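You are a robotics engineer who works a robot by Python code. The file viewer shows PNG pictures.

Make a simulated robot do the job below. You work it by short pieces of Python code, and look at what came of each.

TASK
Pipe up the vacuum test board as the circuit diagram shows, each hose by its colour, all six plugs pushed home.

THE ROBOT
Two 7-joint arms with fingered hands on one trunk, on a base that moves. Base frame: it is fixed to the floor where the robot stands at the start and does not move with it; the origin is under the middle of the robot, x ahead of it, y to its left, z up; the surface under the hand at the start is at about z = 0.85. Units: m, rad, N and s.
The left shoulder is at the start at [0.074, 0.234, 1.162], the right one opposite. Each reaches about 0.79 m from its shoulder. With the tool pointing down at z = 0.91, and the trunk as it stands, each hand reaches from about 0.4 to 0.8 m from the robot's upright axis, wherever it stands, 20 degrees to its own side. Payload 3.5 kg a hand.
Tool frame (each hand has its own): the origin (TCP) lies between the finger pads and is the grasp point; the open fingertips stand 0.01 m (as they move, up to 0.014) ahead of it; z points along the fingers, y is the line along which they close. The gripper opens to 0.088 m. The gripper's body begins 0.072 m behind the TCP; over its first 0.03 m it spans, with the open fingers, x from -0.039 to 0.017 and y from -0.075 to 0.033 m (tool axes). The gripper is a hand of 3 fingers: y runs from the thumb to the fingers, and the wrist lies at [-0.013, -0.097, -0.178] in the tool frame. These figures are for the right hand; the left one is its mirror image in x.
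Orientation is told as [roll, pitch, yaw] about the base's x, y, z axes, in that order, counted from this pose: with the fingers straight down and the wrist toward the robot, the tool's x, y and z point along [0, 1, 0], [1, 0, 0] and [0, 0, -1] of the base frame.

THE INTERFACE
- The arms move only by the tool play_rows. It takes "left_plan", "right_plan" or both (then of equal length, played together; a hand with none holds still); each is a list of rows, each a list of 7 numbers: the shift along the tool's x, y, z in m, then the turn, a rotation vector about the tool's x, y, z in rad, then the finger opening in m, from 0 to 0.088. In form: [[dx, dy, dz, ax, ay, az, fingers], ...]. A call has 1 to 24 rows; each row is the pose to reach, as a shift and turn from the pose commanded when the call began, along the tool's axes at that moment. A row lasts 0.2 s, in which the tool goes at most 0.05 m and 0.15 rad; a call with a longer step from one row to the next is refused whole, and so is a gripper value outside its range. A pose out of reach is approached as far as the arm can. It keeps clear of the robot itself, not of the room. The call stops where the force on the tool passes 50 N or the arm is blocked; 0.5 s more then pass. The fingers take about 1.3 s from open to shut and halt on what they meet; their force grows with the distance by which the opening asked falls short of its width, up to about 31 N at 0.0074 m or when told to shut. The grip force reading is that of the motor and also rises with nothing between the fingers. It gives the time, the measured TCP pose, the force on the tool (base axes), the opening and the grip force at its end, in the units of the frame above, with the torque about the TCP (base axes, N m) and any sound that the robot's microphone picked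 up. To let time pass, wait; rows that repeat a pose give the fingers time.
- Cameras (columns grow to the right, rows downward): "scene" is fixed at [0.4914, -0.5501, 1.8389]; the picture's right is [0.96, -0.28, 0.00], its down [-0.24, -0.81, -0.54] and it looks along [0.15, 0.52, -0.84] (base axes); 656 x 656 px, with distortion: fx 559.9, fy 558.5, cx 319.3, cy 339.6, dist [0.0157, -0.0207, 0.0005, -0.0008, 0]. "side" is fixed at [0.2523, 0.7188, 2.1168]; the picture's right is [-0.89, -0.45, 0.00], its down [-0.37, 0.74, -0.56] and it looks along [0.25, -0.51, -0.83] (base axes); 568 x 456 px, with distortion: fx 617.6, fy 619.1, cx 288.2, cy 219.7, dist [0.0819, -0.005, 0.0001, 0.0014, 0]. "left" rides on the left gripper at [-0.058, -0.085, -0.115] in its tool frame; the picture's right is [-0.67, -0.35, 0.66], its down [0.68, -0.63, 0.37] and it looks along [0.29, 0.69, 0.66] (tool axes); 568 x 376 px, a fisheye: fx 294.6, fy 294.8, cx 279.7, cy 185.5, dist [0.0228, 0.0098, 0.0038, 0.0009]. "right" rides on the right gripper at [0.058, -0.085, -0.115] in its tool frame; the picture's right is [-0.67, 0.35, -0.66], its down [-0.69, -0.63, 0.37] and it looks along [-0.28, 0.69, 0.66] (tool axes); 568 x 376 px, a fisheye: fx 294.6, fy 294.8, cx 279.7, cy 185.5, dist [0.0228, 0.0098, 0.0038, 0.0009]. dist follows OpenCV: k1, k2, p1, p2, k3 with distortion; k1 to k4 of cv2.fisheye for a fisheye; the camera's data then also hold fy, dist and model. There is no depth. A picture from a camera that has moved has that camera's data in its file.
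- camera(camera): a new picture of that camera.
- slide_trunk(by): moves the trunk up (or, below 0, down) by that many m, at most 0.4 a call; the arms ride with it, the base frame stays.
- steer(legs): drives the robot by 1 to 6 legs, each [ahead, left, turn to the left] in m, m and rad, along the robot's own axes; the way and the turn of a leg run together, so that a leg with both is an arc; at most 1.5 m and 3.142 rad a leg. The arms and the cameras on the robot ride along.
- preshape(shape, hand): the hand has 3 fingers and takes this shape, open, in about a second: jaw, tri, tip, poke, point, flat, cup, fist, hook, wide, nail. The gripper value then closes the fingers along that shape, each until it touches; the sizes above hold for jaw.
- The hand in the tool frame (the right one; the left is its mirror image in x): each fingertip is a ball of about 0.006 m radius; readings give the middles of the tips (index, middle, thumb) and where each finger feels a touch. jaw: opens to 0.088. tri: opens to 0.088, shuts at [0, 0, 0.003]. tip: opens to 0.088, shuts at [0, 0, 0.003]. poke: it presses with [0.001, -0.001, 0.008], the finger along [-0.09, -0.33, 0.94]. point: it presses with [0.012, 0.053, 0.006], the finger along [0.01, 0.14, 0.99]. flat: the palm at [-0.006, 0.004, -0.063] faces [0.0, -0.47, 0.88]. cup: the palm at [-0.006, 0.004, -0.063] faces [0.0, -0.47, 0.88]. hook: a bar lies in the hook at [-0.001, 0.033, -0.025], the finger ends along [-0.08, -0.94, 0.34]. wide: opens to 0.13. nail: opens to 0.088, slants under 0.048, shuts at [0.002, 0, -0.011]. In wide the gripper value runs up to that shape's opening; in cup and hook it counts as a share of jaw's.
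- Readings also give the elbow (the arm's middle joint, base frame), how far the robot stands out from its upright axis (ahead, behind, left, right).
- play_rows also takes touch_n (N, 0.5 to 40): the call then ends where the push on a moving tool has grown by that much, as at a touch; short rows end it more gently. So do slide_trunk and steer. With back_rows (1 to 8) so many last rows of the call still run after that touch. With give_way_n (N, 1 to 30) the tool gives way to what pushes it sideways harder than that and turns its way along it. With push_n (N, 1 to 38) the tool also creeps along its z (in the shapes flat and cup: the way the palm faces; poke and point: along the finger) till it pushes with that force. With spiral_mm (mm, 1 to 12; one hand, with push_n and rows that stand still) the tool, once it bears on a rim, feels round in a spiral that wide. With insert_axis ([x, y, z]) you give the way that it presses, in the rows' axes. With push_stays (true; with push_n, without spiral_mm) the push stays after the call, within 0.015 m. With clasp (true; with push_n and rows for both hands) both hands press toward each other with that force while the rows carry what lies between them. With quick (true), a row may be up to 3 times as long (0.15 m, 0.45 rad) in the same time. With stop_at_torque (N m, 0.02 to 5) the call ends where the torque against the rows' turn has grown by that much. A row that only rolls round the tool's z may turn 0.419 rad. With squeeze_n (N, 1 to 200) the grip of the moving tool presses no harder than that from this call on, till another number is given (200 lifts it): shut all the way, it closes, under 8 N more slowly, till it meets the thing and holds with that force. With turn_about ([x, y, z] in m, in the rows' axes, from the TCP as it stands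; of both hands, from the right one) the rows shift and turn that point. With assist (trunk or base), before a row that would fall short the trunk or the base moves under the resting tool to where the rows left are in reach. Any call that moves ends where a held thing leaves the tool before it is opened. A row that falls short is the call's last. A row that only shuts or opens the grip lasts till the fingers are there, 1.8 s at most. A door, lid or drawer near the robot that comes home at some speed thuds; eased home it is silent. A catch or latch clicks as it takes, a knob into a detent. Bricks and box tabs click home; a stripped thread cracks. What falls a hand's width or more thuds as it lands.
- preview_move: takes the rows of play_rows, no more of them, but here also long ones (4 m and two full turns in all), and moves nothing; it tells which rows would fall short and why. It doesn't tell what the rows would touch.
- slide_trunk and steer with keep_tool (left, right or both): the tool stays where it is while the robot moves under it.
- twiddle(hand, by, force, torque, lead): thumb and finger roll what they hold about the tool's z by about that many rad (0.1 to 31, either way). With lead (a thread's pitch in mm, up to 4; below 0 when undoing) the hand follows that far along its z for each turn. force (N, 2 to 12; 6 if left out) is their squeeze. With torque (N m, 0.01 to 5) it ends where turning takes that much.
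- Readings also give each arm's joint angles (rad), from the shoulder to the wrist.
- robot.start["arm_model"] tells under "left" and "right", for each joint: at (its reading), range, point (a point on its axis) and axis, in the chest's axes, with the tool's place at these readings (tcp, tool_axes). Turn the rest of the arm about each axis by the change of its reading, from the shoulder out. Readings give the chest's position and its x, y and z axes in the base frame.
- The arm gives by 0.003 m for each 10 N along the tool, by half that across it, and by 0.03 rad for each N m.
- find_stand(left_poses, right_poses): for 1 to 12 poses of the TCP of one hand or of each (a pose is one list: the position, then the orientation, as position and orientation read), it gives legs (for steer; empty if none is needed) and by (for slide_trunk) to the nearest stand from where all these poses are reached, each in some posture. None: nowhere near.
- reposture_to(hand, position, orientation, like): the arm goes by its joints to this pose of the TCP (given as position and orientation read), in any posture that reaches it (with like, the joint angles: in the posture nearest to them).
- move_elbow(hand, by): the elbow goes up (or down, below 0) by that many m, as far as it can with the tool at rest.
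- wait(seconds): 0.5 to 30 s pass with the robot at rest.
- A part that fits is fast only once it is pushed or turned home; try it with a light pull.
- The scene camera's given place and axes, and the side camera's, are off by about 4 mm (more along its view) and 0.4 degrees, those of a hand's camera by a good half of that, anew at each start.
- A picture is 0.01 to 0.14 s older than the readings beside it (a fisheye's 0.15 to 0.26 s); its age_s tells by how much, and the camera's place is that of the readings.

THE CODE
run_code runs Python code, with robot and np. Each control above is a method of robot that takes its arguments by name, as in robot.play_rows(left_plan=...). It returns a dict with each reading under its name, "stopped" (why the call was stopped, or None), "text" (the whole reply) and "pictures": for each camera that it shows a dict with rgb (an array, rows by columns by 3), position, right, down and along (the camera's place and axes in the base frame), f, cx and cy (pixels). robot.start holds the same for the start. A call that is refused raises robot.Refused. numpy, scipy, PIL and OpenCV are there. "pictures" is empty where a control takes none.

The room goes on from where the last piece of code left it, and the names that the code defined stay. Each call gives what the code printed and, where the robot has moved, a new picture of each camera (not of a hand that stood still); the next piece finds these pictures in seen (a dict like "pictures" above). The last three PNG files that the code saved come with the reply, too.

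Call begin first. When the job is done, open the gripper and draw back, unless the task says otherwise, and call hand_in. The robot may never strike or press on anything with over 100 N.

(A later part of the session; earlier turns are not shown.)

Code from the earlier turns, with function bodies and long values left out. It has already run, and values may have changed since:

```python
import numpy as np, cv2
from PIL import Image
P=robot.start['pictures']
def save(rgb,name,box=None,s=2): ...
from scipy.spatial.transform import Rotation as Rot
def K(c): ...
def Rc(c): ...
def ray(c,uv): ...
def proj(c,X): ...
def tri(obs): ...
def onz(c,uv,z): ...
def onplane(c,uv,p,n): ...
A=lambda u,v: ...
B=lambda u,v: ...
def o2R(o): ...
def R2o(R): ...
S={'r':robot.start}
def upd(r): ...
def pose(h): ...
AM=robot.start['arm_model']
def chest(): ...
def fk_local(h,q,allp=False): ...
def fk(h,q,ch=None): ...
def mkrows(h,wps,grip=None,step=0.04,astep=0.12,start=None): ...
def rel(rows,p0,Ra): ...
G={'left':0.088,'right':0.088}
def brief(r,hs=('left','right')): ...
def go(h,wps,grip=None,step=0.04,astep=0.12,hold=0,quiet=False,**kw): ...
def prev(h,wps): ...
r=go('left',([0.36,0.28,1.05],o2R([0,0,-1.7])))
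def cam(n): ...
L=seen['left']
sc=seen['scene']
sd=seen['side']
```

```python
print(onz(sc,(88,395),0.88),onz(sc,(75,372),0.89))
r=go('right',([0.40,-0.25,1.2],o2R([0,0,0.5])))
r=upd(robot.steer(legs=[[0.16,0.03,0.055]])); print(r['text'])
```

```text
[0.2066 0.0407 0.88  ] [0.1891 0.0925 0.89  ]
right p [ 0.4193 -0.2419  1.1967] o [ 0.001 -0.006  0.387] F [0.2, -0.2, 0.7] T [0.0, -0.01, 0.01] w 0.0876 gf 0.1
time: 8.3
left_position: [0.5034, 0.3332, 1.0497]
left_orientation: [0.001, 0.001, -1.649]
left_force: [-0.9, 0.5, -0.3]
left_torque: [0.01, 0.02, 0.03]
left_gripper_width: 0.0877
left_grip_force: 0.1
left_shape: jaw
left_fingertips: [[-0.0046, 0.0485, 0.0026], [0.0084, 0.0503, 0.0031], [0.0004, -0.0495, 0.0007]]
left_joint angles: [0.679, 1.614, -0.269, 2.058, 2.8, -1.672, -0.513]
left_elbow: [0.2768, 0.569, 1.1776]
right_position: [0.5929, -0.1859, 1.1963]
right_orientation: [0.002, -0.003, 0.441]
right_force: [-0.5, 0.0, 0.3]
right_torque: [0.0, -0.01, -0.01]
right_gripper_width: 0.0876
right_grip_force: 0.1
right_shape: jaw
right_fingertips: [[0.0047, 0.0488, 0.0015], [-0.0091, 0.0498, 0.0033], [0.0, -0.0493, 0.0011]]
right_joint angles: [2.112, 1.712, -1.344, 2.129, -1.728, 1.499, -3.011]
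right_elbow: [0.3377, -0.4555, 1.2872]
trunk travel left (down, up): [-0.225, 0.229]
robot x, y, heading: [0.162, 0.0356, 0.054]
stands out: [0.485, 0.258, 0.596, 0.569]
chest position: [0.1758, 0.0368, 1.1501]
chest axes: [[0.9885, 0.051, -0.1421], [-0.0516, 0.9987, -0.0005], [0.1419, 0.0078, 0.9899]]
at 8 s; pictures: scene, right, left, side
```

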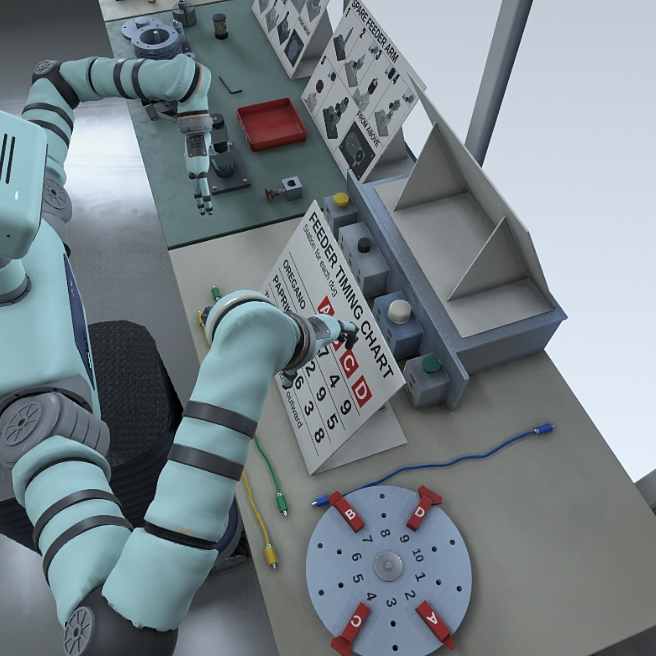

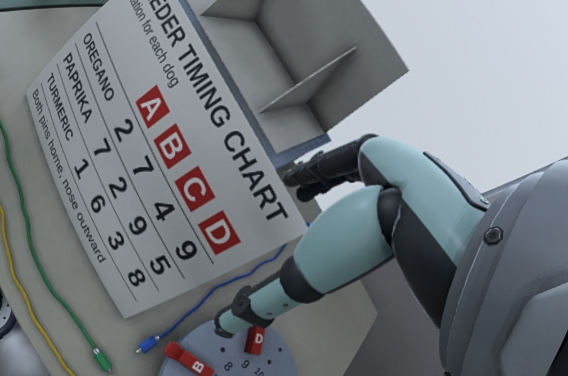

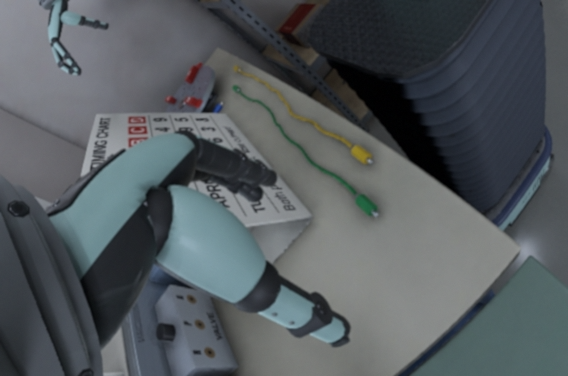

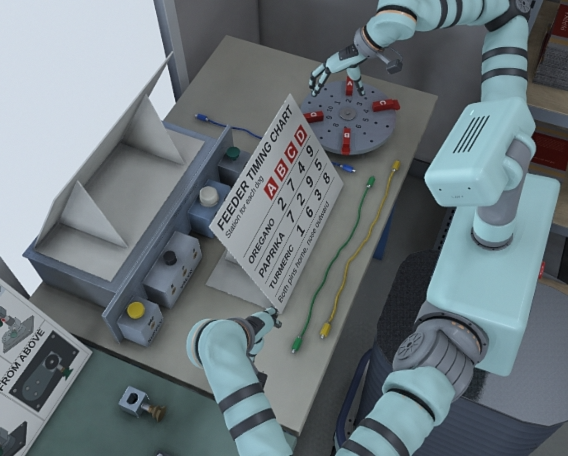

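```python
r=go('left',([0.66,0.31,1.03],o2R([0,0,-1.55])))
L1=cam('left'); save(L1['rgb'],'a.png',None,2.2)
r=go('left',([0.62,0.36,0.98],o2R([0,0,-0.85])))
L2=cam('left'); save(L2['rgb'],'b.png',None,2.2)
print(S['r']['left_joint angles'])
```

```text
left p [0.661  0.3076 1.0303] o [ 0.005 -0.001 -1.55 ] F [0.6, 0.1, -0.3] T [-0.02, 0.02, 0.02] w 0.0877 gf 0.0
left p [0.6181 0.3612 0.9817] o [-0.003  0.001 -0.852] F [0.3, 0.5, -0.4] T [0.04, 0.02, 0.0] w 0.0877 gf 0.1
[0.712, 1.459, -0.45, 1.911, 2.101, -1.243, -0.007]
at 12 s; pictures: scene, left, side, a.png, b.png
```

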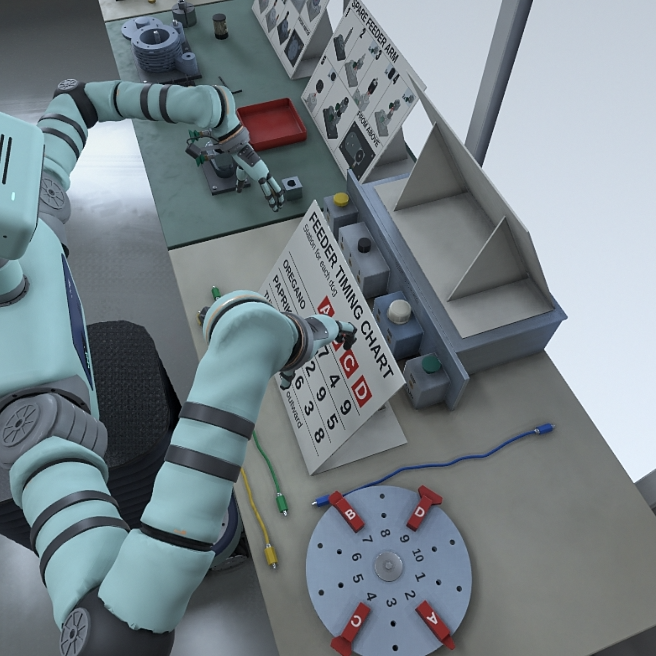

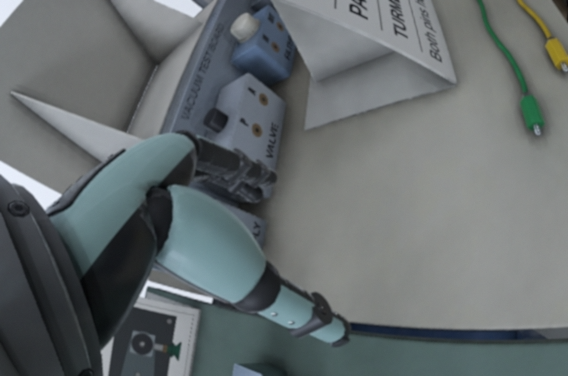

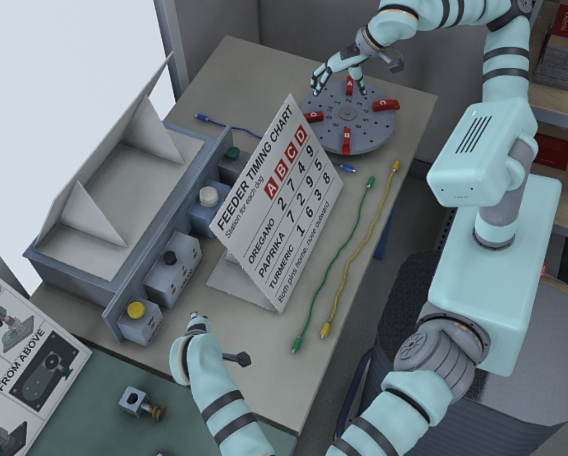

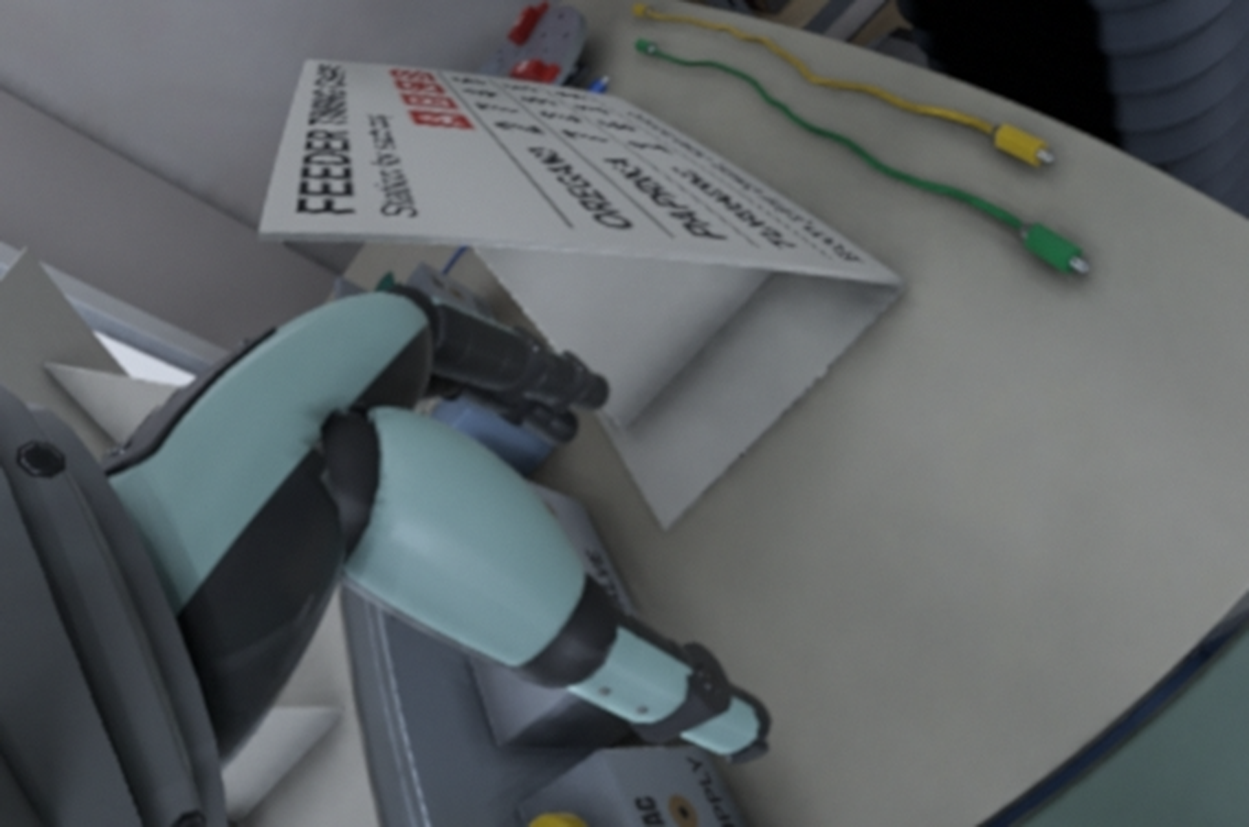

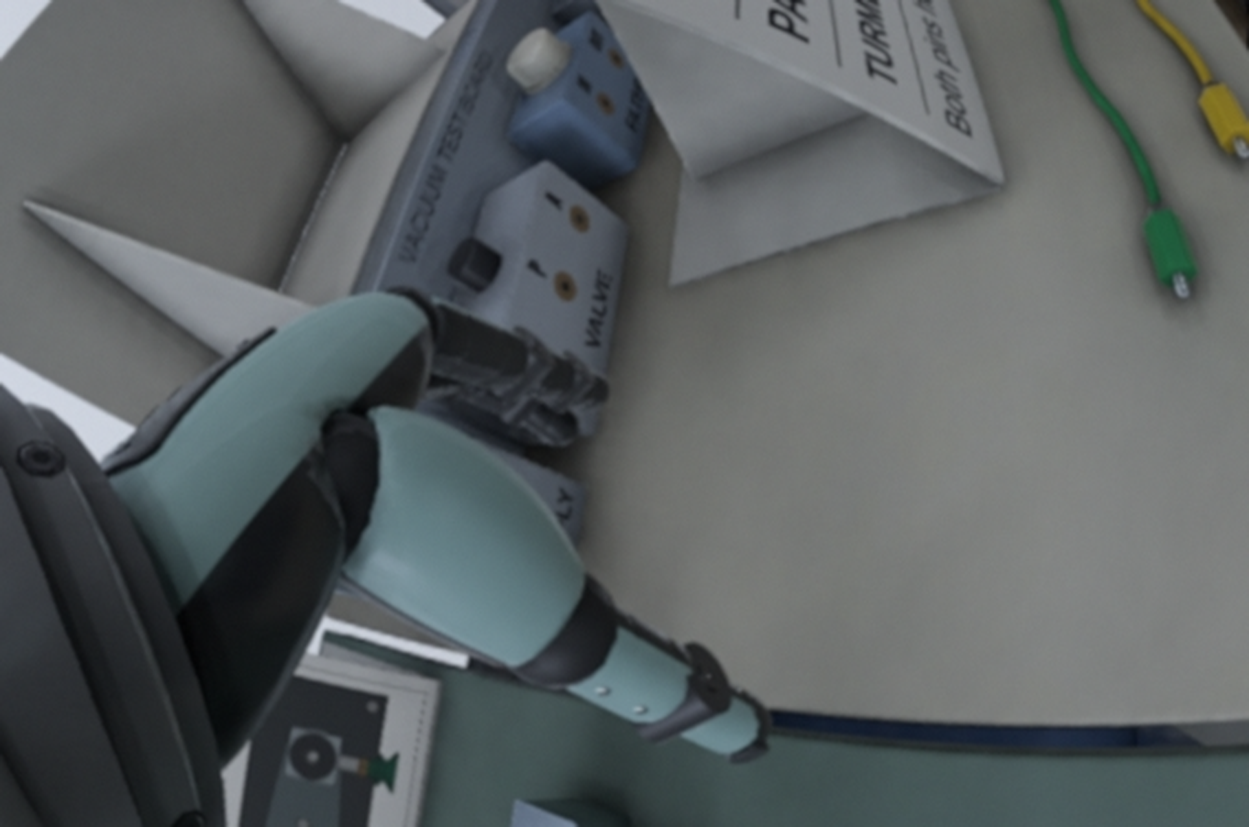

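```python
r=go('left',[([0.62,0.36,1.17],o2R([0,0,-0.85]))])
r=upd(robot.slide_trunk(by=0.15)); print(r['text'])
from scipy.optimize import least_squares
def ik(h,p,R,q0,ch=None,w=0.01):
    ch=ch or chest(); rg=np.array(AM[h]['range']); q0=np.clip(np.array(q0,float),rg[:,0]+0.031,rg[:,1]-0.031)
    def f(q):
        pp,RR,_=fk(h,q,ch)
        return np.r_[pp-p,0.2*Rot.from_matrix(RR@R.T).as_rotvec(),w*0.1*(q-q0)]
    s=least_squares(f,q0,bounds=(rg[:,0]+0.03,rg[:,1]-0.03))
    return s.x,np.linalg.norm(s.fun[:6])
def ikall(h,p,R,n=25,ch=None,seed=0):
    rg=np.array(AM[h]['range']); rs=np.random.RandomState(seed); out=[]
    for i in range(n):
        q,e=ik(h,np.array(p,float),R,rs.uniform(rg[:,0],rg[:,1]),ch,w=0.001)
        if e<0.002:
            m=np.min(np.minimum(q-rg[:,0],rg[:,1]-q)); out.append((m,q,fk(h,q,ch)[2][3]))
    out.sort(key=lambda a:-a[0]); return out
for m,q,e in ikall('left',[0.936,0.117,1.216],o2R([0,-0.47,0.055]))[:8]: print(round(m,2),q,e)
prev('left',[([0.75,0.2,1.35],o2R([0,-0.47,0.055])),([0.90,0.117,1.28],o2R([0,-0.47,0.055])),([0.936,0.117,1.216],o2R([0,-0.47,0.055]))])
```

```text
left p [0.6197 0.36   1.1666] o [-0.003  0.001 -0.854] F [-0.5, 0.0, -0.2] T [-0.01, -0.01, 0.04] w 0.0877 gf 0.0
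time: 15.5
left_position: [0.6221, 0.36, 1.3166]
left_orientation: [0.002, 0.007, -0.853]
left_force: [-0.1, 0.6, -0.3]
left_torque: [-0.01, 0.03, 0.02]
left_gripper_width: 0.0877
left_grip_force: 0.0
left_shape: jaw
left_fingertips: [[-0.0046, 0.0485, 0.0026], [0.0084, 0.0503, 0.0031], [0.0004, -0.0495, 0.0007]]
left_joint angles: [1.264, 1.372, -0.651, 1.571, 2.452, -1.749, 0.216]
left_elbow: [0.3291, 0.5326, 1.366]
right_position: [0.5931, -0.1868, 1.3457]
right_orientation: [-0.002, -0.006, 0.44]
right_force: [0.1, 0.4, 0.0]
right_torque: [0.05, -0.01, 0.04]
right_gripper_width: 0.0876
right_grip_force: 0.1
right_shape: jaw
right_fingertips: [[0.0047, 0.0488, 0.0015], [-0.0091, 0.0498, 0.0033], [0.0, -0.0493, 0.0011]]
right_joint angles: [2.428, 1.578, -1.962, 2.016, -1.58, 1.225, -3.012]
right_elbow: [0.2992, -0.4349, 1.4897]
trunk travel left (down, up): [-0.375, 0.079]
robot x, y, heading: [0.1618, 0.0355, 0.054]
stands out: [0.529, 0.258, 0.556, 0.551]
chest position: [0.1399, 0.0332, 1.2991]
chest axes: [[0.9985, 0.0515, -0.0207], [-0.0515, 0.9987, -0.0002], [0.0206, 0.0013, 0.9998]]
left hand would fall short: row 3 (row 3: the arm is stretched; short by 0.024 m and 0.0 rad; the last pose is in reach with the trunk moved by -0.15 m; with assist the robot looks for a place from which the rows are in reach)
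left fingertips at the last pose, as now bent (base frame): [[0.982, 0.117, 1.241], [0.982, 0.131, 1.241], [0.893, 0.116, 1.197]]
at 15 s; pictures: scene, right, left, side
```

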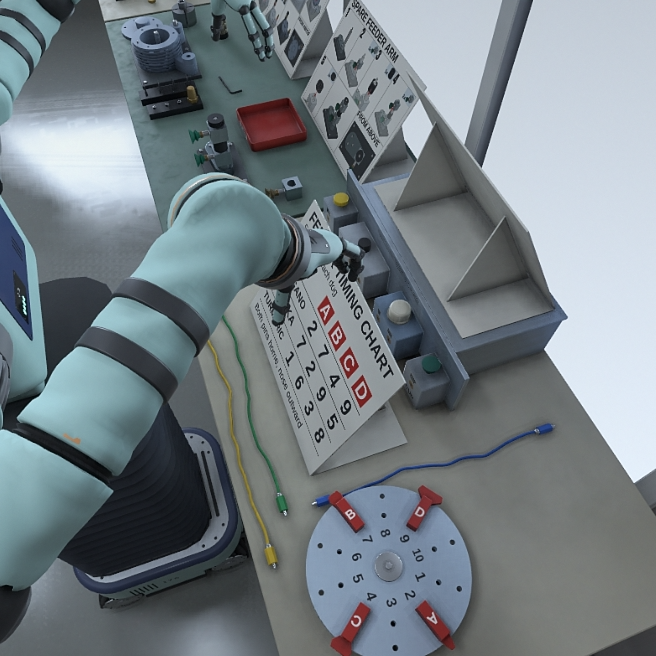

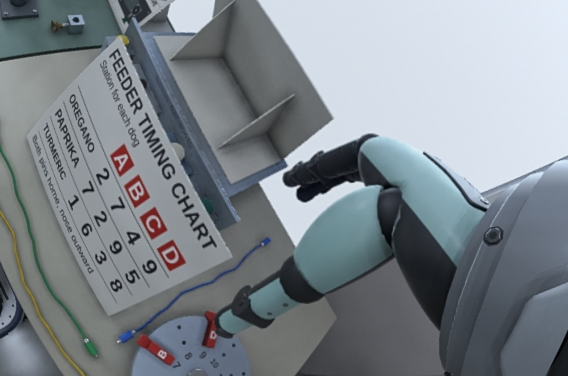

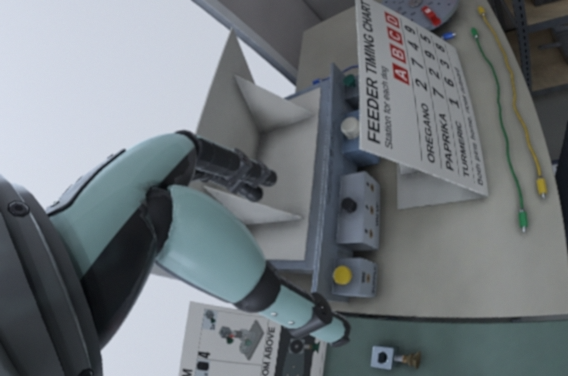

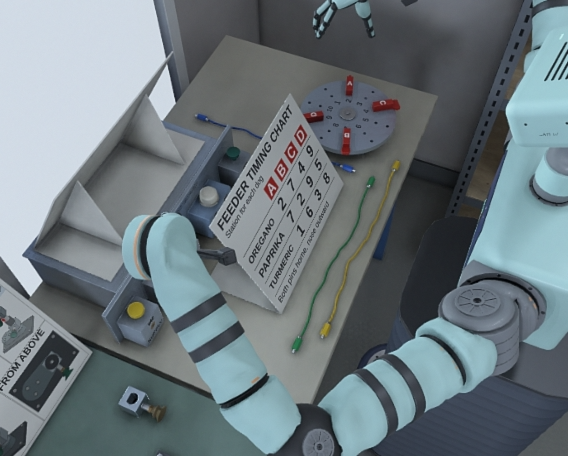

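```python
from PIL import ImageDraw
def zoom(c,name,center,half=40,s=6,marks=None,grid=10):
    rgb=c['rgb']; u0=int(round(center[0]-half)); v0=int(round(center[1]-half))
    im=Image.fromarray(rgb).crop((u0,v0,u0+2*half,v0+2*half)).resize((2*half*s,2*half*s),Image.BICUBIC)
    d=ImageDraw.Draw(im)
    for u in range((u0//grid+1)*grid,u0+2*half,grid):
        x=(u-u0+.5)*s; d.line([(x,0),(x,8)],fill=(255,255,0)); d.text((x+2,8),str(u),fill=(255,255,0))
    for v in range((v0//grid+1)*grid,v0+2*half,grid):
        y=(v-v0+.5)*s; d.line([(0,y),(8,y)],fill=(255,255,0)); d.text((10,y-5),str(v),fill=(255,255,0))
    for m in (marks if marks is not None else []):
        x=(m[0]-u0+.5)*s;y=(m[1]-v0+.5)*s; d.line([(x-5,y),(x+5,y)],fill=(255,0,0)); d.line([(x,y-5),(x,y+5)],fill=(255,0,0))
    if name: im.save(name)
    return im
def sheet(ims,name,cols=3):
    w=max(i.width for i in ims);h=max(i.height for i in ims); rows=(len(ims)+cols-1)//cols
    o=Image.new('RGB',(w*min(cols,len(ims)),h*rows))
    for k,i in enumerate(ims): o.paste(i,((k%cols)*w,(k//cols)*h))
    o.save(name)
L3=seen['left'];R3=seen['right']
print(tri([(L3,(233,30)),(R3,(333,118))]))
print('chart TR',tri([(L3,(356,-3)),(R3,(233,257))]),'chart TL',tri([(L3,(360,149)),(R3,(121,35))]),'BL',tri([(L3,(488,196)),(R3,(26,135))]))
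print('chart far L',onz(L3,(398,208),0.852),onz(L2,(304.6,129.5),.852), 'BR',onz(R3,(107,315),.852))
W={'cardTR':[0.9348,-0.0931,1.2394],'cardTL':[0.9134,0.3247,1.2372],'chTL':[0.6965,0.1865,1.1115],'chTR':[0.7192,-0.2134,1.1097],'chBL':[0.5455,0.1803,0.8512],'chBR':[0.568,-0.2207,0.8496]}
for c,n in ((L3,'a.png'),(R3,'b.png')):
    im=Image.fromarray(c['rgb']).resize((568*2,376*2),Image.BICUBIC); d=ImageDraw.Draw(im)
    for k,X in W.items():
        u,v=(proj(c,X)+.5)*2; d.ellipse([u-3,v-3,u+3,v+3],outline=(255,0,0))
    im.save(n)
```

```text
(array([ 0.9416, -0.0916,  1.2403]), [0.0005727637173075573, 0.0005727637173073953])
chart TR (array([ 0.7296, -0.2148,  1.105 ]), [0.0023307412725132697, 0.0023307412725131647]) chart TL (array([0.7038, 0.1853, 1.1125]), [0.0015398899432573056, 0.001539889943257397]) BL (array([0.5515, 0.1774, 0.8528]), [0.002148171013906403, 0.0021481710139067667])
chart far L [0.7412 0.1869 0.852 ] [0.7426 0.1883 0.852 ] BR [ 0.5759 -0.22    0.852 ]
at 15 s; pictures: a.png, b.png
```

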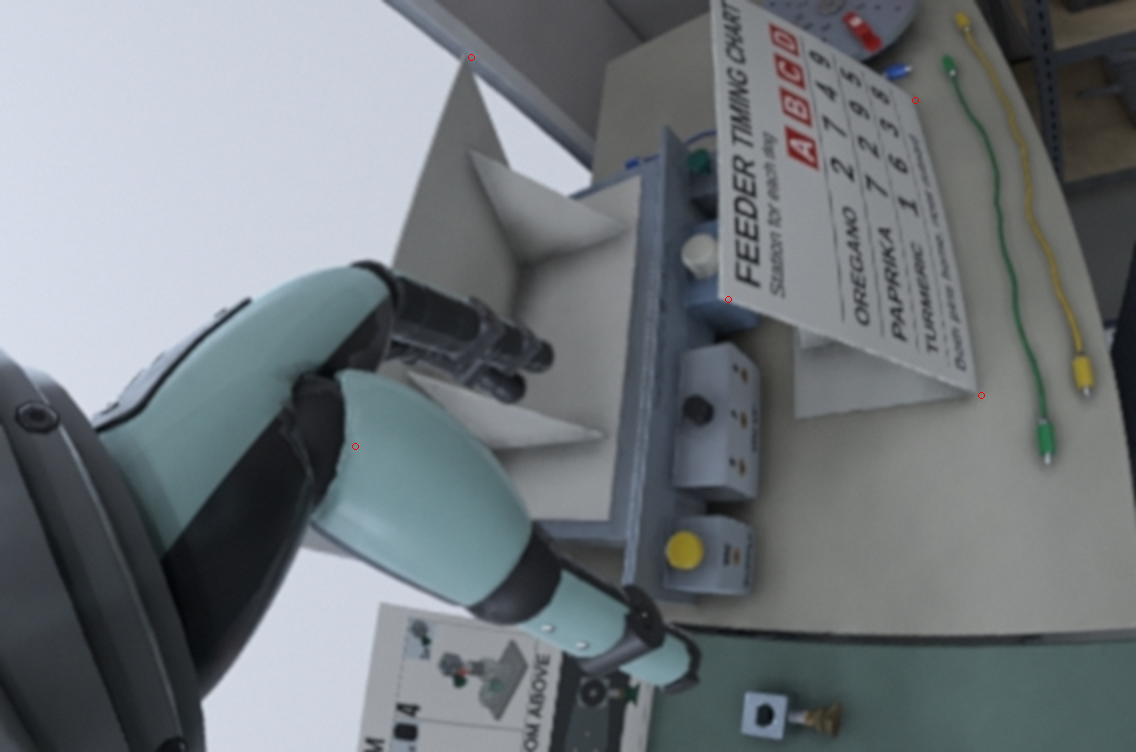

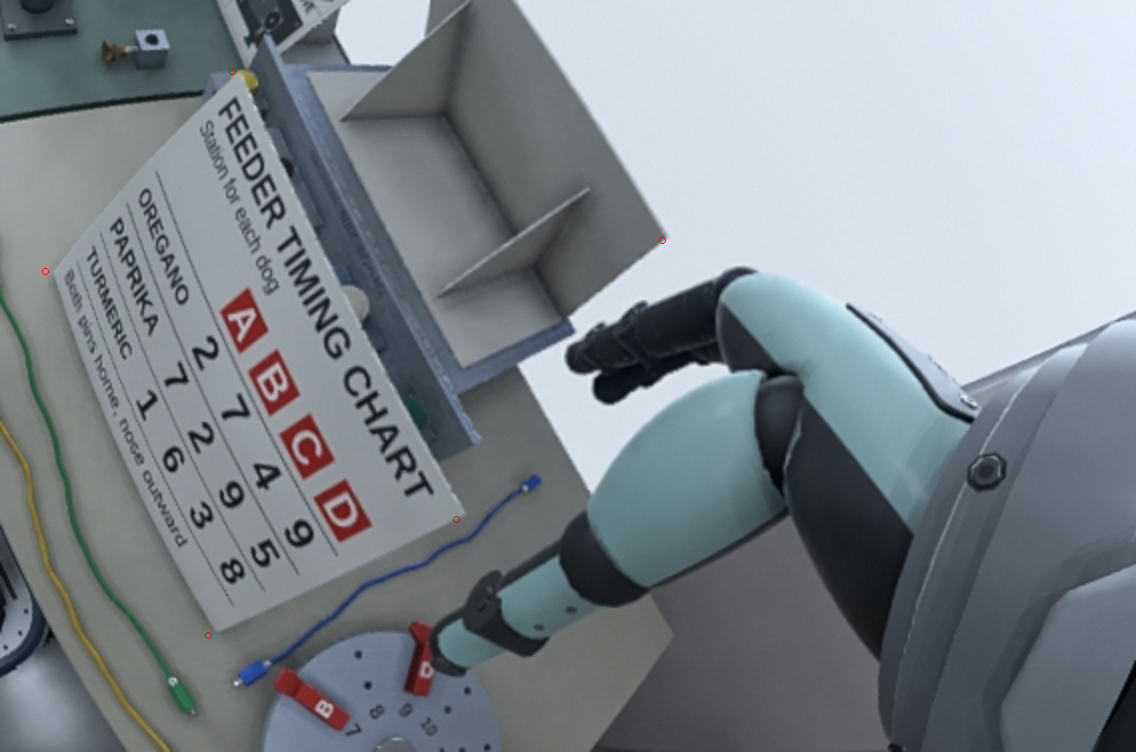

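```python
print('card far R',onz(R3,(282,159),0.982),'near R',onz(R3,(231.5,184),.982),onz(L3,(320,88),.982),'near L',onz(R3,(153.5,36),.982),onz(L3,(305,260),.982))
for o in ([0,-0.6,0.7],[0,0,1.2]):
    print(o)
    for m,q,e in ikall('right',[0.58,-0.22,1.36],o2R(o),n=30)[:12]: print(round(m,2),q,e)
print(S['r']['right_joint angles'])
```

```text
card far R [ 1.0933 -0.0826  0.982 ] near R [ 0.8994 -0.0968  0.982 ] [ 0.8991 -0.0956  0.982 ] near L [0.8743 0.3183 0.982 ] [0.8709 0.3254 0.982 ]
[0, -0.6, 0.7]
0.36 [ 0.3501  1.404   0.3576  2.1575  2.0078 -1.1388  0.4423] [ 0.2788 -0.4941  1.2753]
0.33 [ 0.6762  0.8478  0.4754  2.1786  2.0358 -1.9521  0.7568] [ 0.3863 -0.4075  1.1788]
0.31 [ 0.5613  2.2582 -0.4103  2.171  -0.0218  0.3458  1.9965] [ 0.1824 -0.4453  1.4831]
0.31 [ 2.6024  0.1672  2.2429  2.2062 -0.4527 -2.2709 -1.3607] [ 0.3684 -0.0943  1.5644]
0.3 [ 1.4094  2.0488 -1.1027  2.2146  2.4279 -0.4677 -0.1676] [ 0.1992 -0.4823  1.4209]
0.3 [-0.855   1.8303  1.2164  2.0961  2.2712 -0.5585 -0.0042] [ 0.2079 -0.4903  1.3971]
0.25 [ 1.4899  2.0446 -1.179   2.2167 -0.9801  0.4772  2.7528] [ 0.2001 -0.4833  1.4184]
0.11 [ 0.3675  2.4527 -0.3583  2.1585  0.6296  0.4518  1.3678] [ 0.1789 -0.4049  1.5262]
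0.1 [-0.4482  1.8015  0.8551  2.1104 -1.2287  0.6138  2.8979] [ 0.2139 -0.4942  1.3832]
0.06 [ 0.3276  2.507  -0.3593  2.1559  0.7422  0.503   1.2501] [ 0.1795 -0.3922  1.5368]
0.03 [2.937  0.552  2.5336 2.1892 1.1908 1.5086 0.4254] [ 0.2797 -0.1939  1.6265]
0.03 [ 2.3977  0.0278  2.0521  2.214   0.138  -2.8323 -0.8128] [ 0.4101 -0.0676  1.5116]
[0, 0, 1.2]
0.79 [ 1.7043  1.588  -1.1573  1.7193 -1.3277  1.6386  2.1257] [ 0.3305 -0.453   1.4268]
0.79 [ 1.8288  1.6026 -1.3179  1.7222 -1.2725  1.5948  2.1118] [ 0.3245 -0.4512  1.4373]
0.79 [ 1.948   1.6096 -1.4692  1.7237 -1.2242  1.5576  2.097 ] [ 0.3195 -0.4492  1.4467]
0.79 [ 2.0461  1.6109 -1.5932  1.724  -1.1857  1.529   2.0836] [ 0.3156 -0.4471  1.4543]
0.39 [ 2.4951  0.093   2.1742  1.7143 -0.855  -2.4306 -1.2335] [ 0.3923 -0.0792  1.5373]
0.14 [ 1.2676  1.4177 -0.517   1.6991  2.7178 -1.9239  0.2497] [ 0.3673 -0.4505  1.3695]
0.13 [ 1.1252  1.1602 -0.1417  1.6895  2.7359 -2.3311  0.6038] [ 0.4108 -0.4239  1.3156]
0.05 [-0.2833  2.5199  0.3641  1.57   -0.4832  1.3551  1.6785] [ 0.2751 -0.372   1.535 ]
0.04 [-0.2792  2.5258  0.3542  1.5703 -0.4736  1.3543  1.6716] [ 0.2748 -0.3707  1.5361]
0.03 [-0.2736  2.5344  0.3402  1.5707 -0.4597  1.3532  1.6616] [ 0.2744 -0.3688  1.5376]
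0.03 [2.7379 0.3521 2.5345 1.702  0.4721 1.8636 0.5197] [ 0.3381 -0.1379  1.597 ]
0.03 [ 2.3655  0.0165  2.0011  1.7189 -0.4043 -2.8323 -0.9252] [ 0.4157 -0.0667  1.5042]
[2.428, 1.578, -1.962, 2.016, -1.58, 1.225, -3.012]
at 15 s; pictures: none, as the robot has not moved
```

```python
r=upd(robot.reposture_to(hand='right',position=[0.56,-0.24,1.38],orientation=[0,-0.6,0.6],like=[0.6,1.0,0.45,2.17,2.03,-1.7,0.7])); brief(r); print(r['right_joint angles'],r['right_elbow'])
def base():
    return np.array(S['r']['robot x, y, heading'],float)
def drive(x,y,th,**kw):
    b=base(); d=np.array([x,y])-b[:2]; a=b[2]+(th-b[2])/2
    leg=[float(np.cos(a)*d[0]+np.sin(a)*d[1]),float(-np.sin(a)*d[0]+np.cos(a)*d[1]),float(th-b[2])]
    r=upd(robot.steer(legs=[leg],**kw)); print('base',r['robot x, y, heading'],r['stopped'],'chest',r['chest position']); return r
r=go('left',([0.66,0.25,1.46],o2R([0,-0.5,0.0])))
print(r['left_joint angles'])
r=drive(0.175,0.0,-0.04)
r=upd(robot.slide_trunk(by=-0.14)); print(r['text'])
```

```text
left p [0.6218 0.3591 1.3196] o [ 0.002  0.007 -0.853] F [0.4, -0.4, 0.2] T [0.0, 0.0, -0.02] w 0.0877 gf 0.0
right p [ 0.559  -0.2413  1.3796] o [ 0.002 -0.598  0.596] F [0.7, 0.0, -0.7] T [0.01, 0.02, 0.0] w 0.0878 gf 0.2
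[-0.707, 1.723, 1.211, 2.161, 2.105, -0.73, 0.3] [0.1907, -0.4992, 1.3773]
left p [0.6595 0.2538 1.4611] o [-0.004 -0.506  0.007] F [-0.3, 0.7, 0.8] T [0.02, 0.0, -0.02] w 0.0877 gf 0.1
[1.698, 1.241, -0.843, 1.894, 1.621, -1.717, 1.517]
base [0.1693, 0.0102, -0.018] stopped in leg 1: the robot was blocked (right forearm on something outside, right, 1.34 m up); the commanded pose is now the measured one chest [0.1467, 0.0071, 1.3031]
time: 27.9
left_position: [0.6805, 0.1921, 1.3208]
left_orientation: [0.0, -0.509, -0.061]
left_force: [0.1, -0.6, -0.5]
left_torque: [0.03, 0.02, 0.02]
left_gripper_width: 0.0877
left_grip_force: 0.0
left_shape: jaw
left_fingertips: [[-0.0046, 0.0485, 0.0026], [0.0084, 0.0503, 0.0031], [0.0004, -0.0495, 0.0007]]
left_joint angles: [1.855, 1.333, -0.845, 1.998, 1.716, -1.787, 1.606]
left_elbow: [0.4222, 0.4558, 1.2948]
right_position: [0.5484, -0.2935, 1.2395]
right_orientation: [-0.001, -0.599, 0.53]
right_force: [0.4, 0.6, 0.2]
right_torque: [-0.01, 0.02, 0.04]
right_gripper_width: 0.0878
right_grip_force: 0.1
right_shape: jaw
right_fingertips: [[0.0047, 0.0488, 0.0015], [-0.0091, 0.0498, 0.0033], [0.0, -0.0493, 0.0011]]
right_joint angles: [-0.155, 1.529, 1.016, 2.257, 2.094, -1.08, 0.527]
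right_elbow: [0.2091, -0.5348, 1.1673]
trunk travel left (down, up): [-0.237, 0.218]
robot x, y, heading: [0.1693, 0.0102, -0.018]
stands out: [0.56, 0.254, 0.517, 0.608]
chest position: [0.18, 0.0075, 1.1607]
chest axes: [[0.9919, -0.0149, -0.1264], [0.0151, 0.9999, 0.0006], [0.1263, -0.0025, 0.992]]
stops so far: 1
at 28 s; pictures: scene, right, left, side
```

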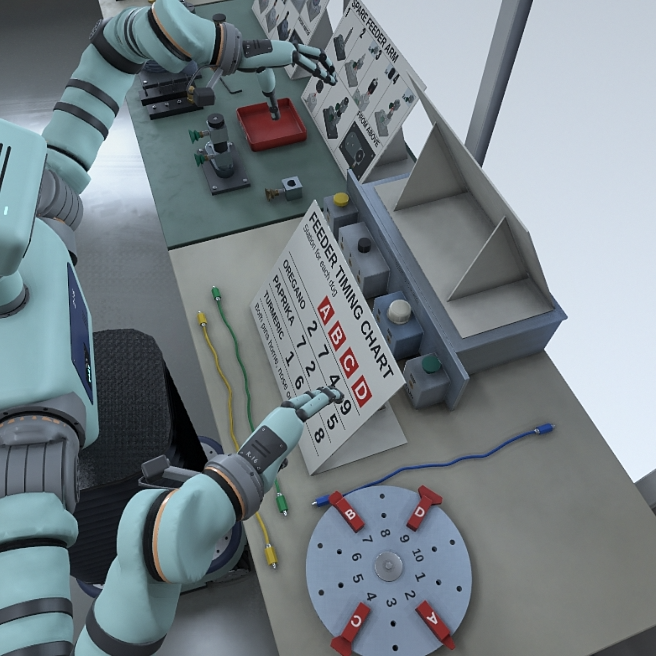

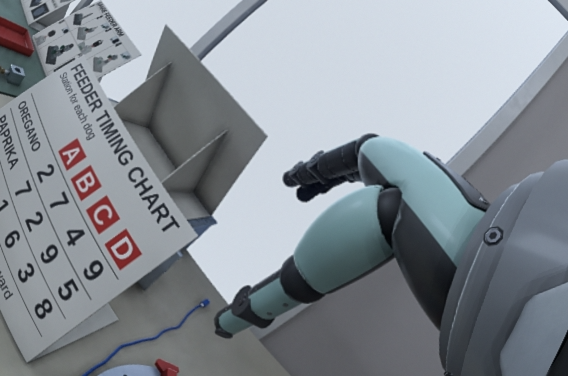

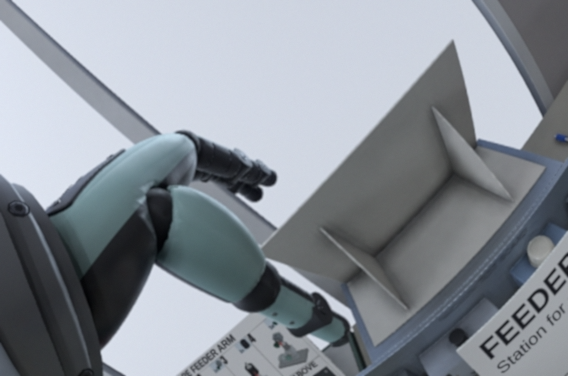

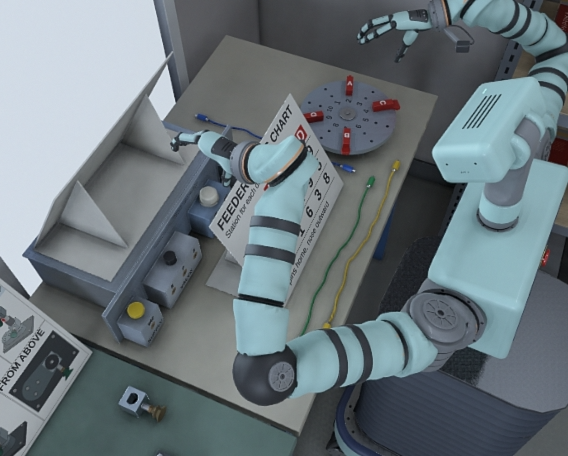

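```python
r=drive(0.172,0.05,-0.018)
assert not r['stopped']
r=upd(robot.move_elbow(hand='right',by=-0.12)); brief(r); print(r['right_joint angles'],r['right_elbow'],r['stands out'])
sd1=cam('side')
sheet([Image.fromarray(P['side']['rgb']).crop((400,0,568,300)).resize((504,900)),Image.fromarray(sd1['rgb']).crop((400,0,568,300)).resize((504,900))],'a.png')
```

```text
base [0.1739, 0.0488, -0.016] None chest [0.1825, 0.051, 1.161]
left p [0.685  0.2314 1.3194] o [-0.001 -0.507 -0.06 ] F [-0.2, 1.1, 1.2] T [0.0, -0.01, 0.0] w 0.0877 gf 0.1
right p [ 0.5539 -0.2529  1.2396] o [ 0.001 -0.597  0.529] F [0.9, 0.6, 0.0] T [-0.03, 0.02, -0.01] w 0.0878 gf 0.0
[0.81, 0.901, 0.689, 2.307, 2.278, -2.269, 1.115] [0.4037, -0.4147, 1.0522] [0.563, 0.253, 0.518, 0.533]
at 31 s; pictures: scene, right, left, side, a.png
```

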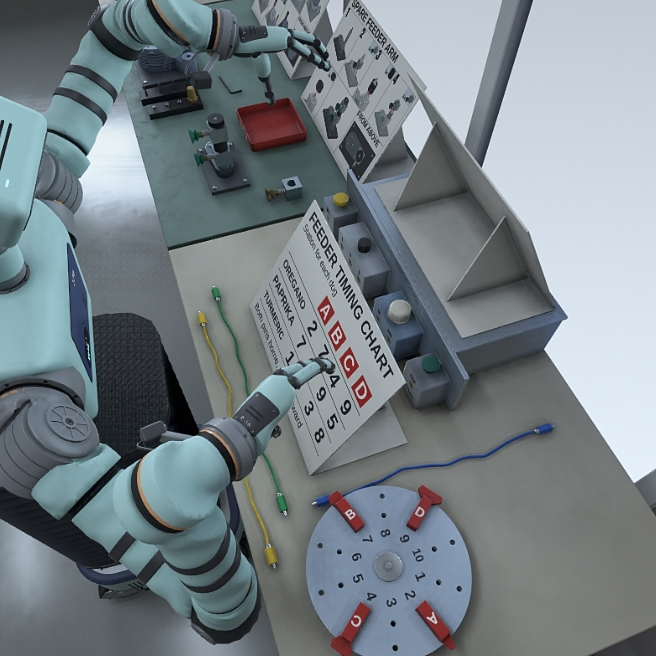

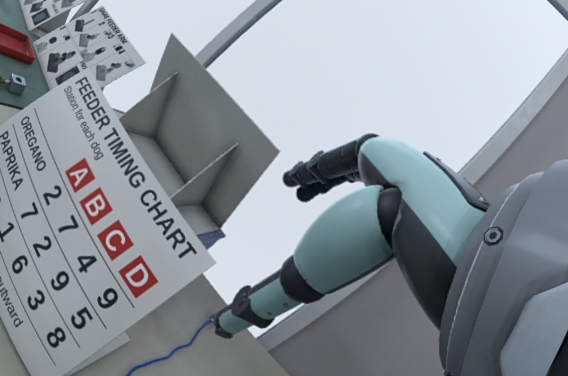

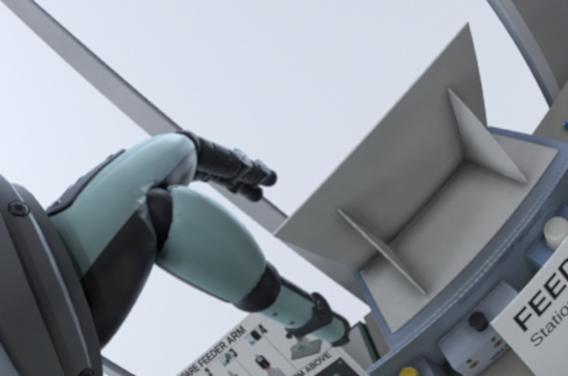

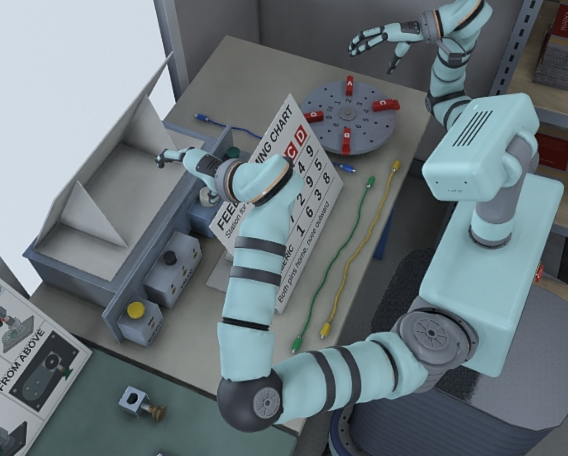

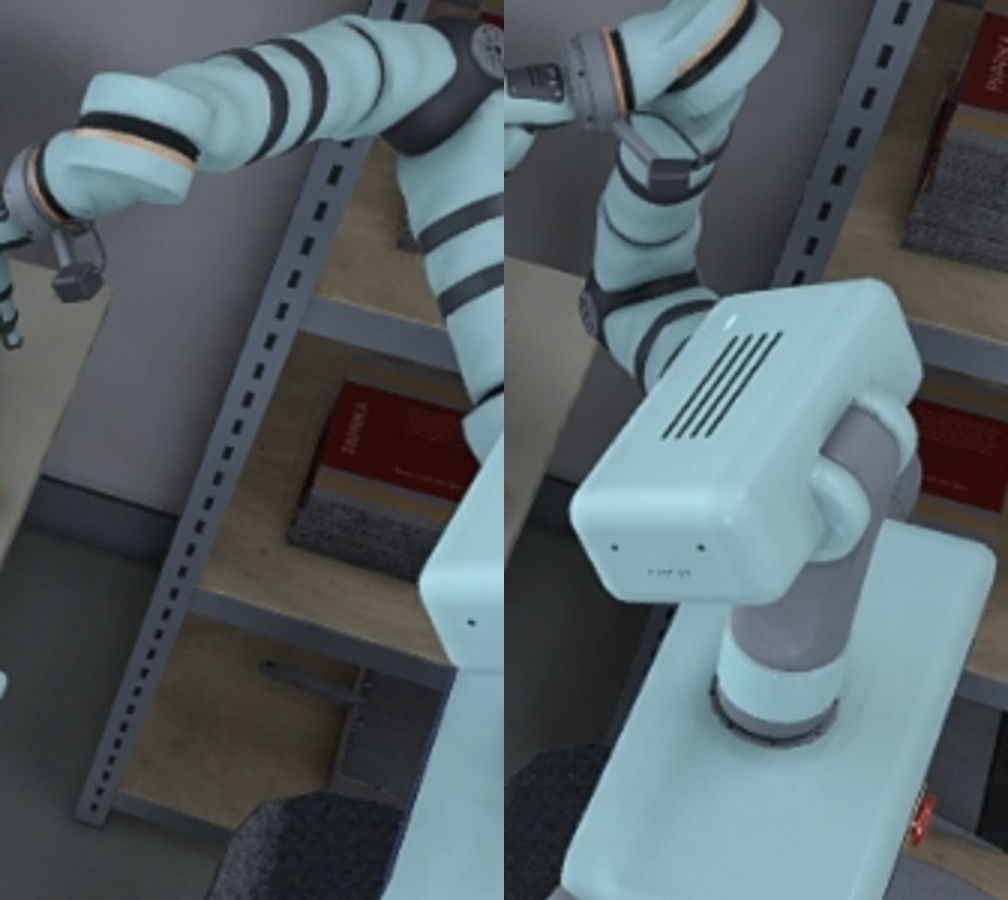

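```python
L4=seen['left'];R4=seen['right']
a,ea=tri([(L4,(468,22)),(R4,(280,152)),(L3,(233,30)),(R3,(333,118))]); b,eb=tri([(L4,(274,234)),(R4,(171,33))]); print(a,ea,b,eb)
cardTop=(a+b)/2; print(cardTop,np.arctan2(a[0]-b[0],b[1]-a[1]))
CARD0={'TR':a,'TL':b}
Rg=o2R([0,-0.524,0.055]); zg=Rg[:,2]
pg=cardTop+0.033*zg
prev('left',[(pg-0.08*zg+[-0.08,0,0.03],Rg),(pg-0.07*zg,Rg),(pg,Rg),(pg+[0,0,0.05],Rg)])
```

```text
[ 0.9386 -0.0928  1.2421] [0.003798366068466289, 0.00030686766413988756, 0.0034414346996962135, 0.0007825912486918585] [0.9197 0.3298 1.2393] [0.0016355064818572942, 0.00163550648185768]
[0.9292 0.1185 1.2407] 0.04468087829982681
every row is in reach
left fingertips at the last pose, as now bent (base frame): [[0.989, 0.116, 1.286], [0.989, 0.13, 1.285], [0.902, 0.116, 1.237]]
at 31 s; pictures: scene, side
```

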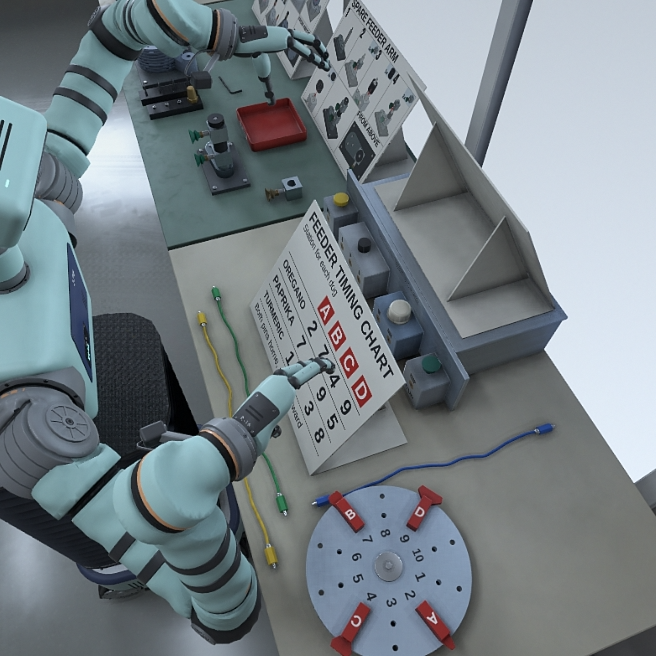

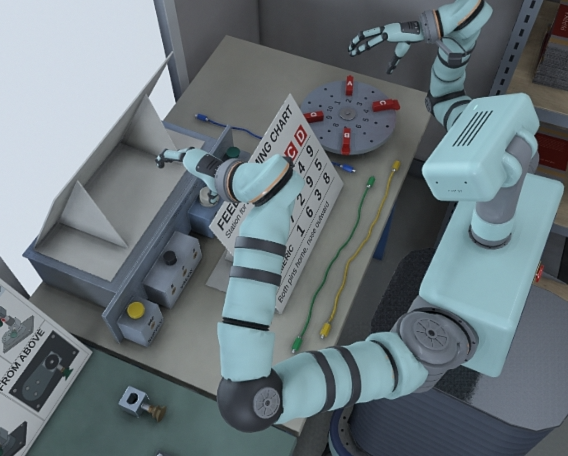

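```python
r=go('left',[(pg-0.08*zg+[-0.08,0,0.03],Rg),(pg-0.07*zg,Rg)],grip=0.06)
assert not r['stopped']
r=go('left',(pg,Rg),step=0.01,touch_n=3)
print(r['text'])
```

```text
left p [0.911  0.1156 1.2726] o [ 0.009 -0.518  0.051] F [-0.5, -0.1, 0.1] T [-0.01, 0.02, 0.02] w 0.061 gf 0.1
left p [0.9459 0.1199 1.2128] o [-0.007 -0.527  0.057] F [-0.8, -0.2, 0.1] T [0.02, 0.04, 0.02] w 0.061 gf 0.0
time: 36.8
left_position: [0.9459, 0.1199, 1.2128]
left_orientation: [-0.007, -0.527, 0.057]
left_force: [-0.8, -0.2, 0.1]
left_torque: [0.02, 0.04, 0.02]
left_gripper_width: 0.061
left_grip_force: 0.0
left_shape: jaw
left_fingertips: [[-0.0054, 0.0363, 0.004], [0.009, 0.0357, 0.0028], [-0.0001, -0.0368, 0.0024]]
left_joint angles: [1.831, 0.51, -1.075, 0.81, 1.023, -1.192, 1.234]
left_elbow: [0.5442, 0.2852, 1.2395]
right_position: [0.5533, -0.2547, 1.2379]
right_orientation: [0.002, -0.597, 0.529]
right_force: [0.0, -0.4, 0.9]
right_torque: [-0.01, 0.01, 0.01]
right_gripper_width: 0.0878
right_grip_force: 0.0
right_shape: jaw
right_fingertips: [[0.0047, 0.0488, 0.0015], [-0.0091, 0.0498, 0.0033], [0.0, -0.0493, 0.0011]]
right_joint angles: [0.808, 0.908, 0.689, 2.309, 2.279, -2.264, 1.115]
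right_elbow: [0.4045, -0.4173, 1.0526]
left joints allow a turn about the tool's z of: [0.873, -0.524]
trunk travel left (down, up): [-0.238, 0.217]
robot x, y, heading: [0.174, 0.0486, -0.016]
stands out: [0.816, 0.253, 0.313, 0.536]
chest position: [0.1853, 0.0456, 1.1611]
chest axes: [[0.9917, -0.015, -0.1279], [0.0152, 0.9999, 0.0012], [0.1279, -0.0031, 0.9918]]
stops so far: 1
at 37 s; pictures: scene, left, side
```

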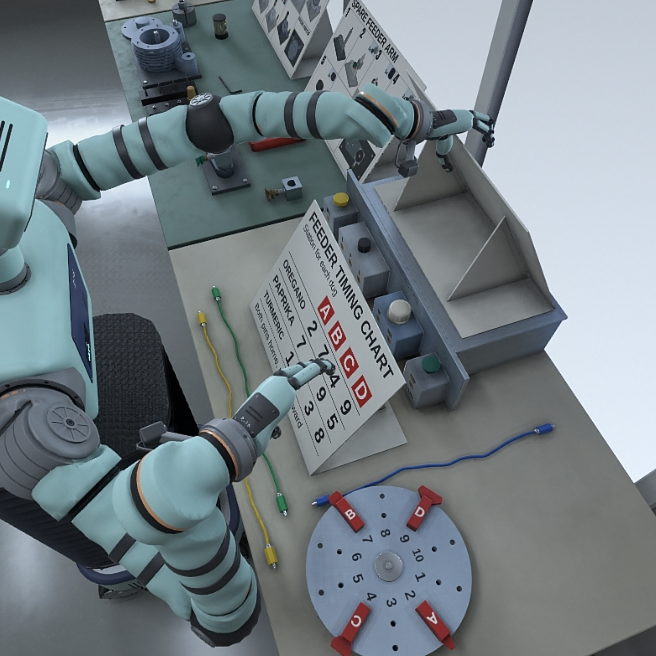

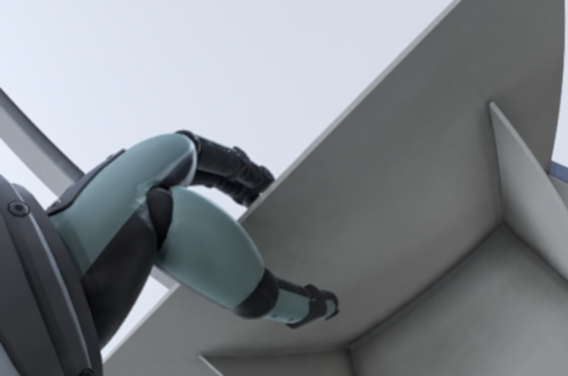

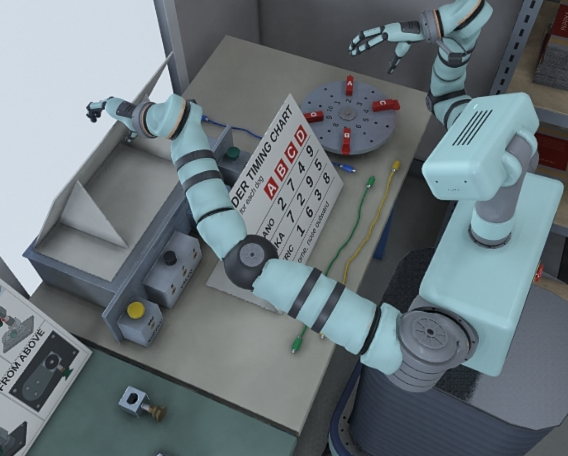

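```python
L5=seen['left']
p,R=pose('left')
for uv5,uv4 in (((490,101),(449,88)),((199,355),(338,208))):
    X,e=tri([(L5,uv5),(L4,uv4)]); print(X,e,'tool',R.T@(X-p))
print('edge',R.T@(onplane(L5,(370,85),p,R[:,1])-p))
r=go('left',(pg,Rg),grip=0.02,hold=3)
r=go('left',(pg,Rg),grip=0.0,hold=6,squeeze_n=200)
print(r['text'])
```

```text
[ 0.9593 -0.0091  1.1861] [0.0005958017673126464, 0.0005958017673128774] tool [-0.1293 -0.0082  0.027 ]
[0.939  0.2433 1.191 ] [0.0004419950473180646, 0.00044199504731784787] tool [ 0.1237 -0.0109  0.018 ]
edge [-0.0786 -0.     -0.0364]
left p [0.9437 0.1192 1.2119] o [-0.007 -0.525  0.057] F [0.8, -0.7, -0.9] T [0.02, 0.02, 0.04] w 0.0207 gf 0.0
left p [0.9477 0.12   1.2129] o [ 0.005 -0.53   0.05 ] F [0.2, 0.2, -0.5] T [0.02, -0.03, 0.02] w 0.0 gf 31.6
left_touch [[-0.0054, -0.0005, 0.0026], [0.0099, 0.0, 0.002], [0.0007, -0.0025, 0.0014]]
time: 39.8
left_position: [0.9477, 0.12, 1.2129]
left_orientation: [0.005, -0.53, 0.05]
left_force: [0.2, 0.2, -0.5]
left_mean force: [-0.05, -0.05, 0.04]
left_torque: [0.02, -0.03, 0.02]
left_gripper_width: 0.0
left_grip_force: 31.6
left_shape: jaw
left_fingertips: [[-0.0051, 0.0023, 0.0031], [0.0106, 0.0028, 0.0019], [-0.0001, -0.0067, 0.0009]]
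left_touch: [[-0.0054, -0.0005, 0.0026], [0.0099, 0.0, 0.002], [0.0007, -0.0025, 0.0014]]
left_joint angles: [1.833, 0.503, -1.079, 0.799, 1.018, -1.187, 1.225]
left_elbow: [0.5412, 0.2804, 1.244]
right_position: [0.5534, -0.2546, 1.2379]
right_orientation: [0.002, -0.597, 0.529]
right_force: [0.0, 0.4, 0.8]
right_mean force: [-0.01, -0.05, 0.13]
right_torque: [0.01, -0.01, 0.01]
right_gripper_width: 0.0878
right_grip_force: 0.1
right_shape: jaw
right_fingertips: [[0.0047, 0.0488, 0.0015], [-0.0091, 0.0498, 0.0033], [0.0, -0.0493, 0.0011]]
right_joint angles: [0.808, 0.909, 0.689, 2.309, 2.279, -2.264, 1.117]
right_elbow: [0.4045, -0.4173, 1.0526]
left joints allow a turn about the tool's z of: [0.698, -0.524]
trunk travel left (down, up): [-0.238, 0.217]
robot x, y, heading: [0.174, 0.0486, -0.016]
stands out: [0.796, 0.253, 0.312, 0.536]
chest position: [0.1847, 0.0459, 1.1626]
chest axes: [[0.9916, -0.015, -0.1282], [0.0152, 0.9999, 0.0011], [0.1282, -0.003, 0.9917]]
stops so far: 1
at 40 s; pictures: scene, left, side
```

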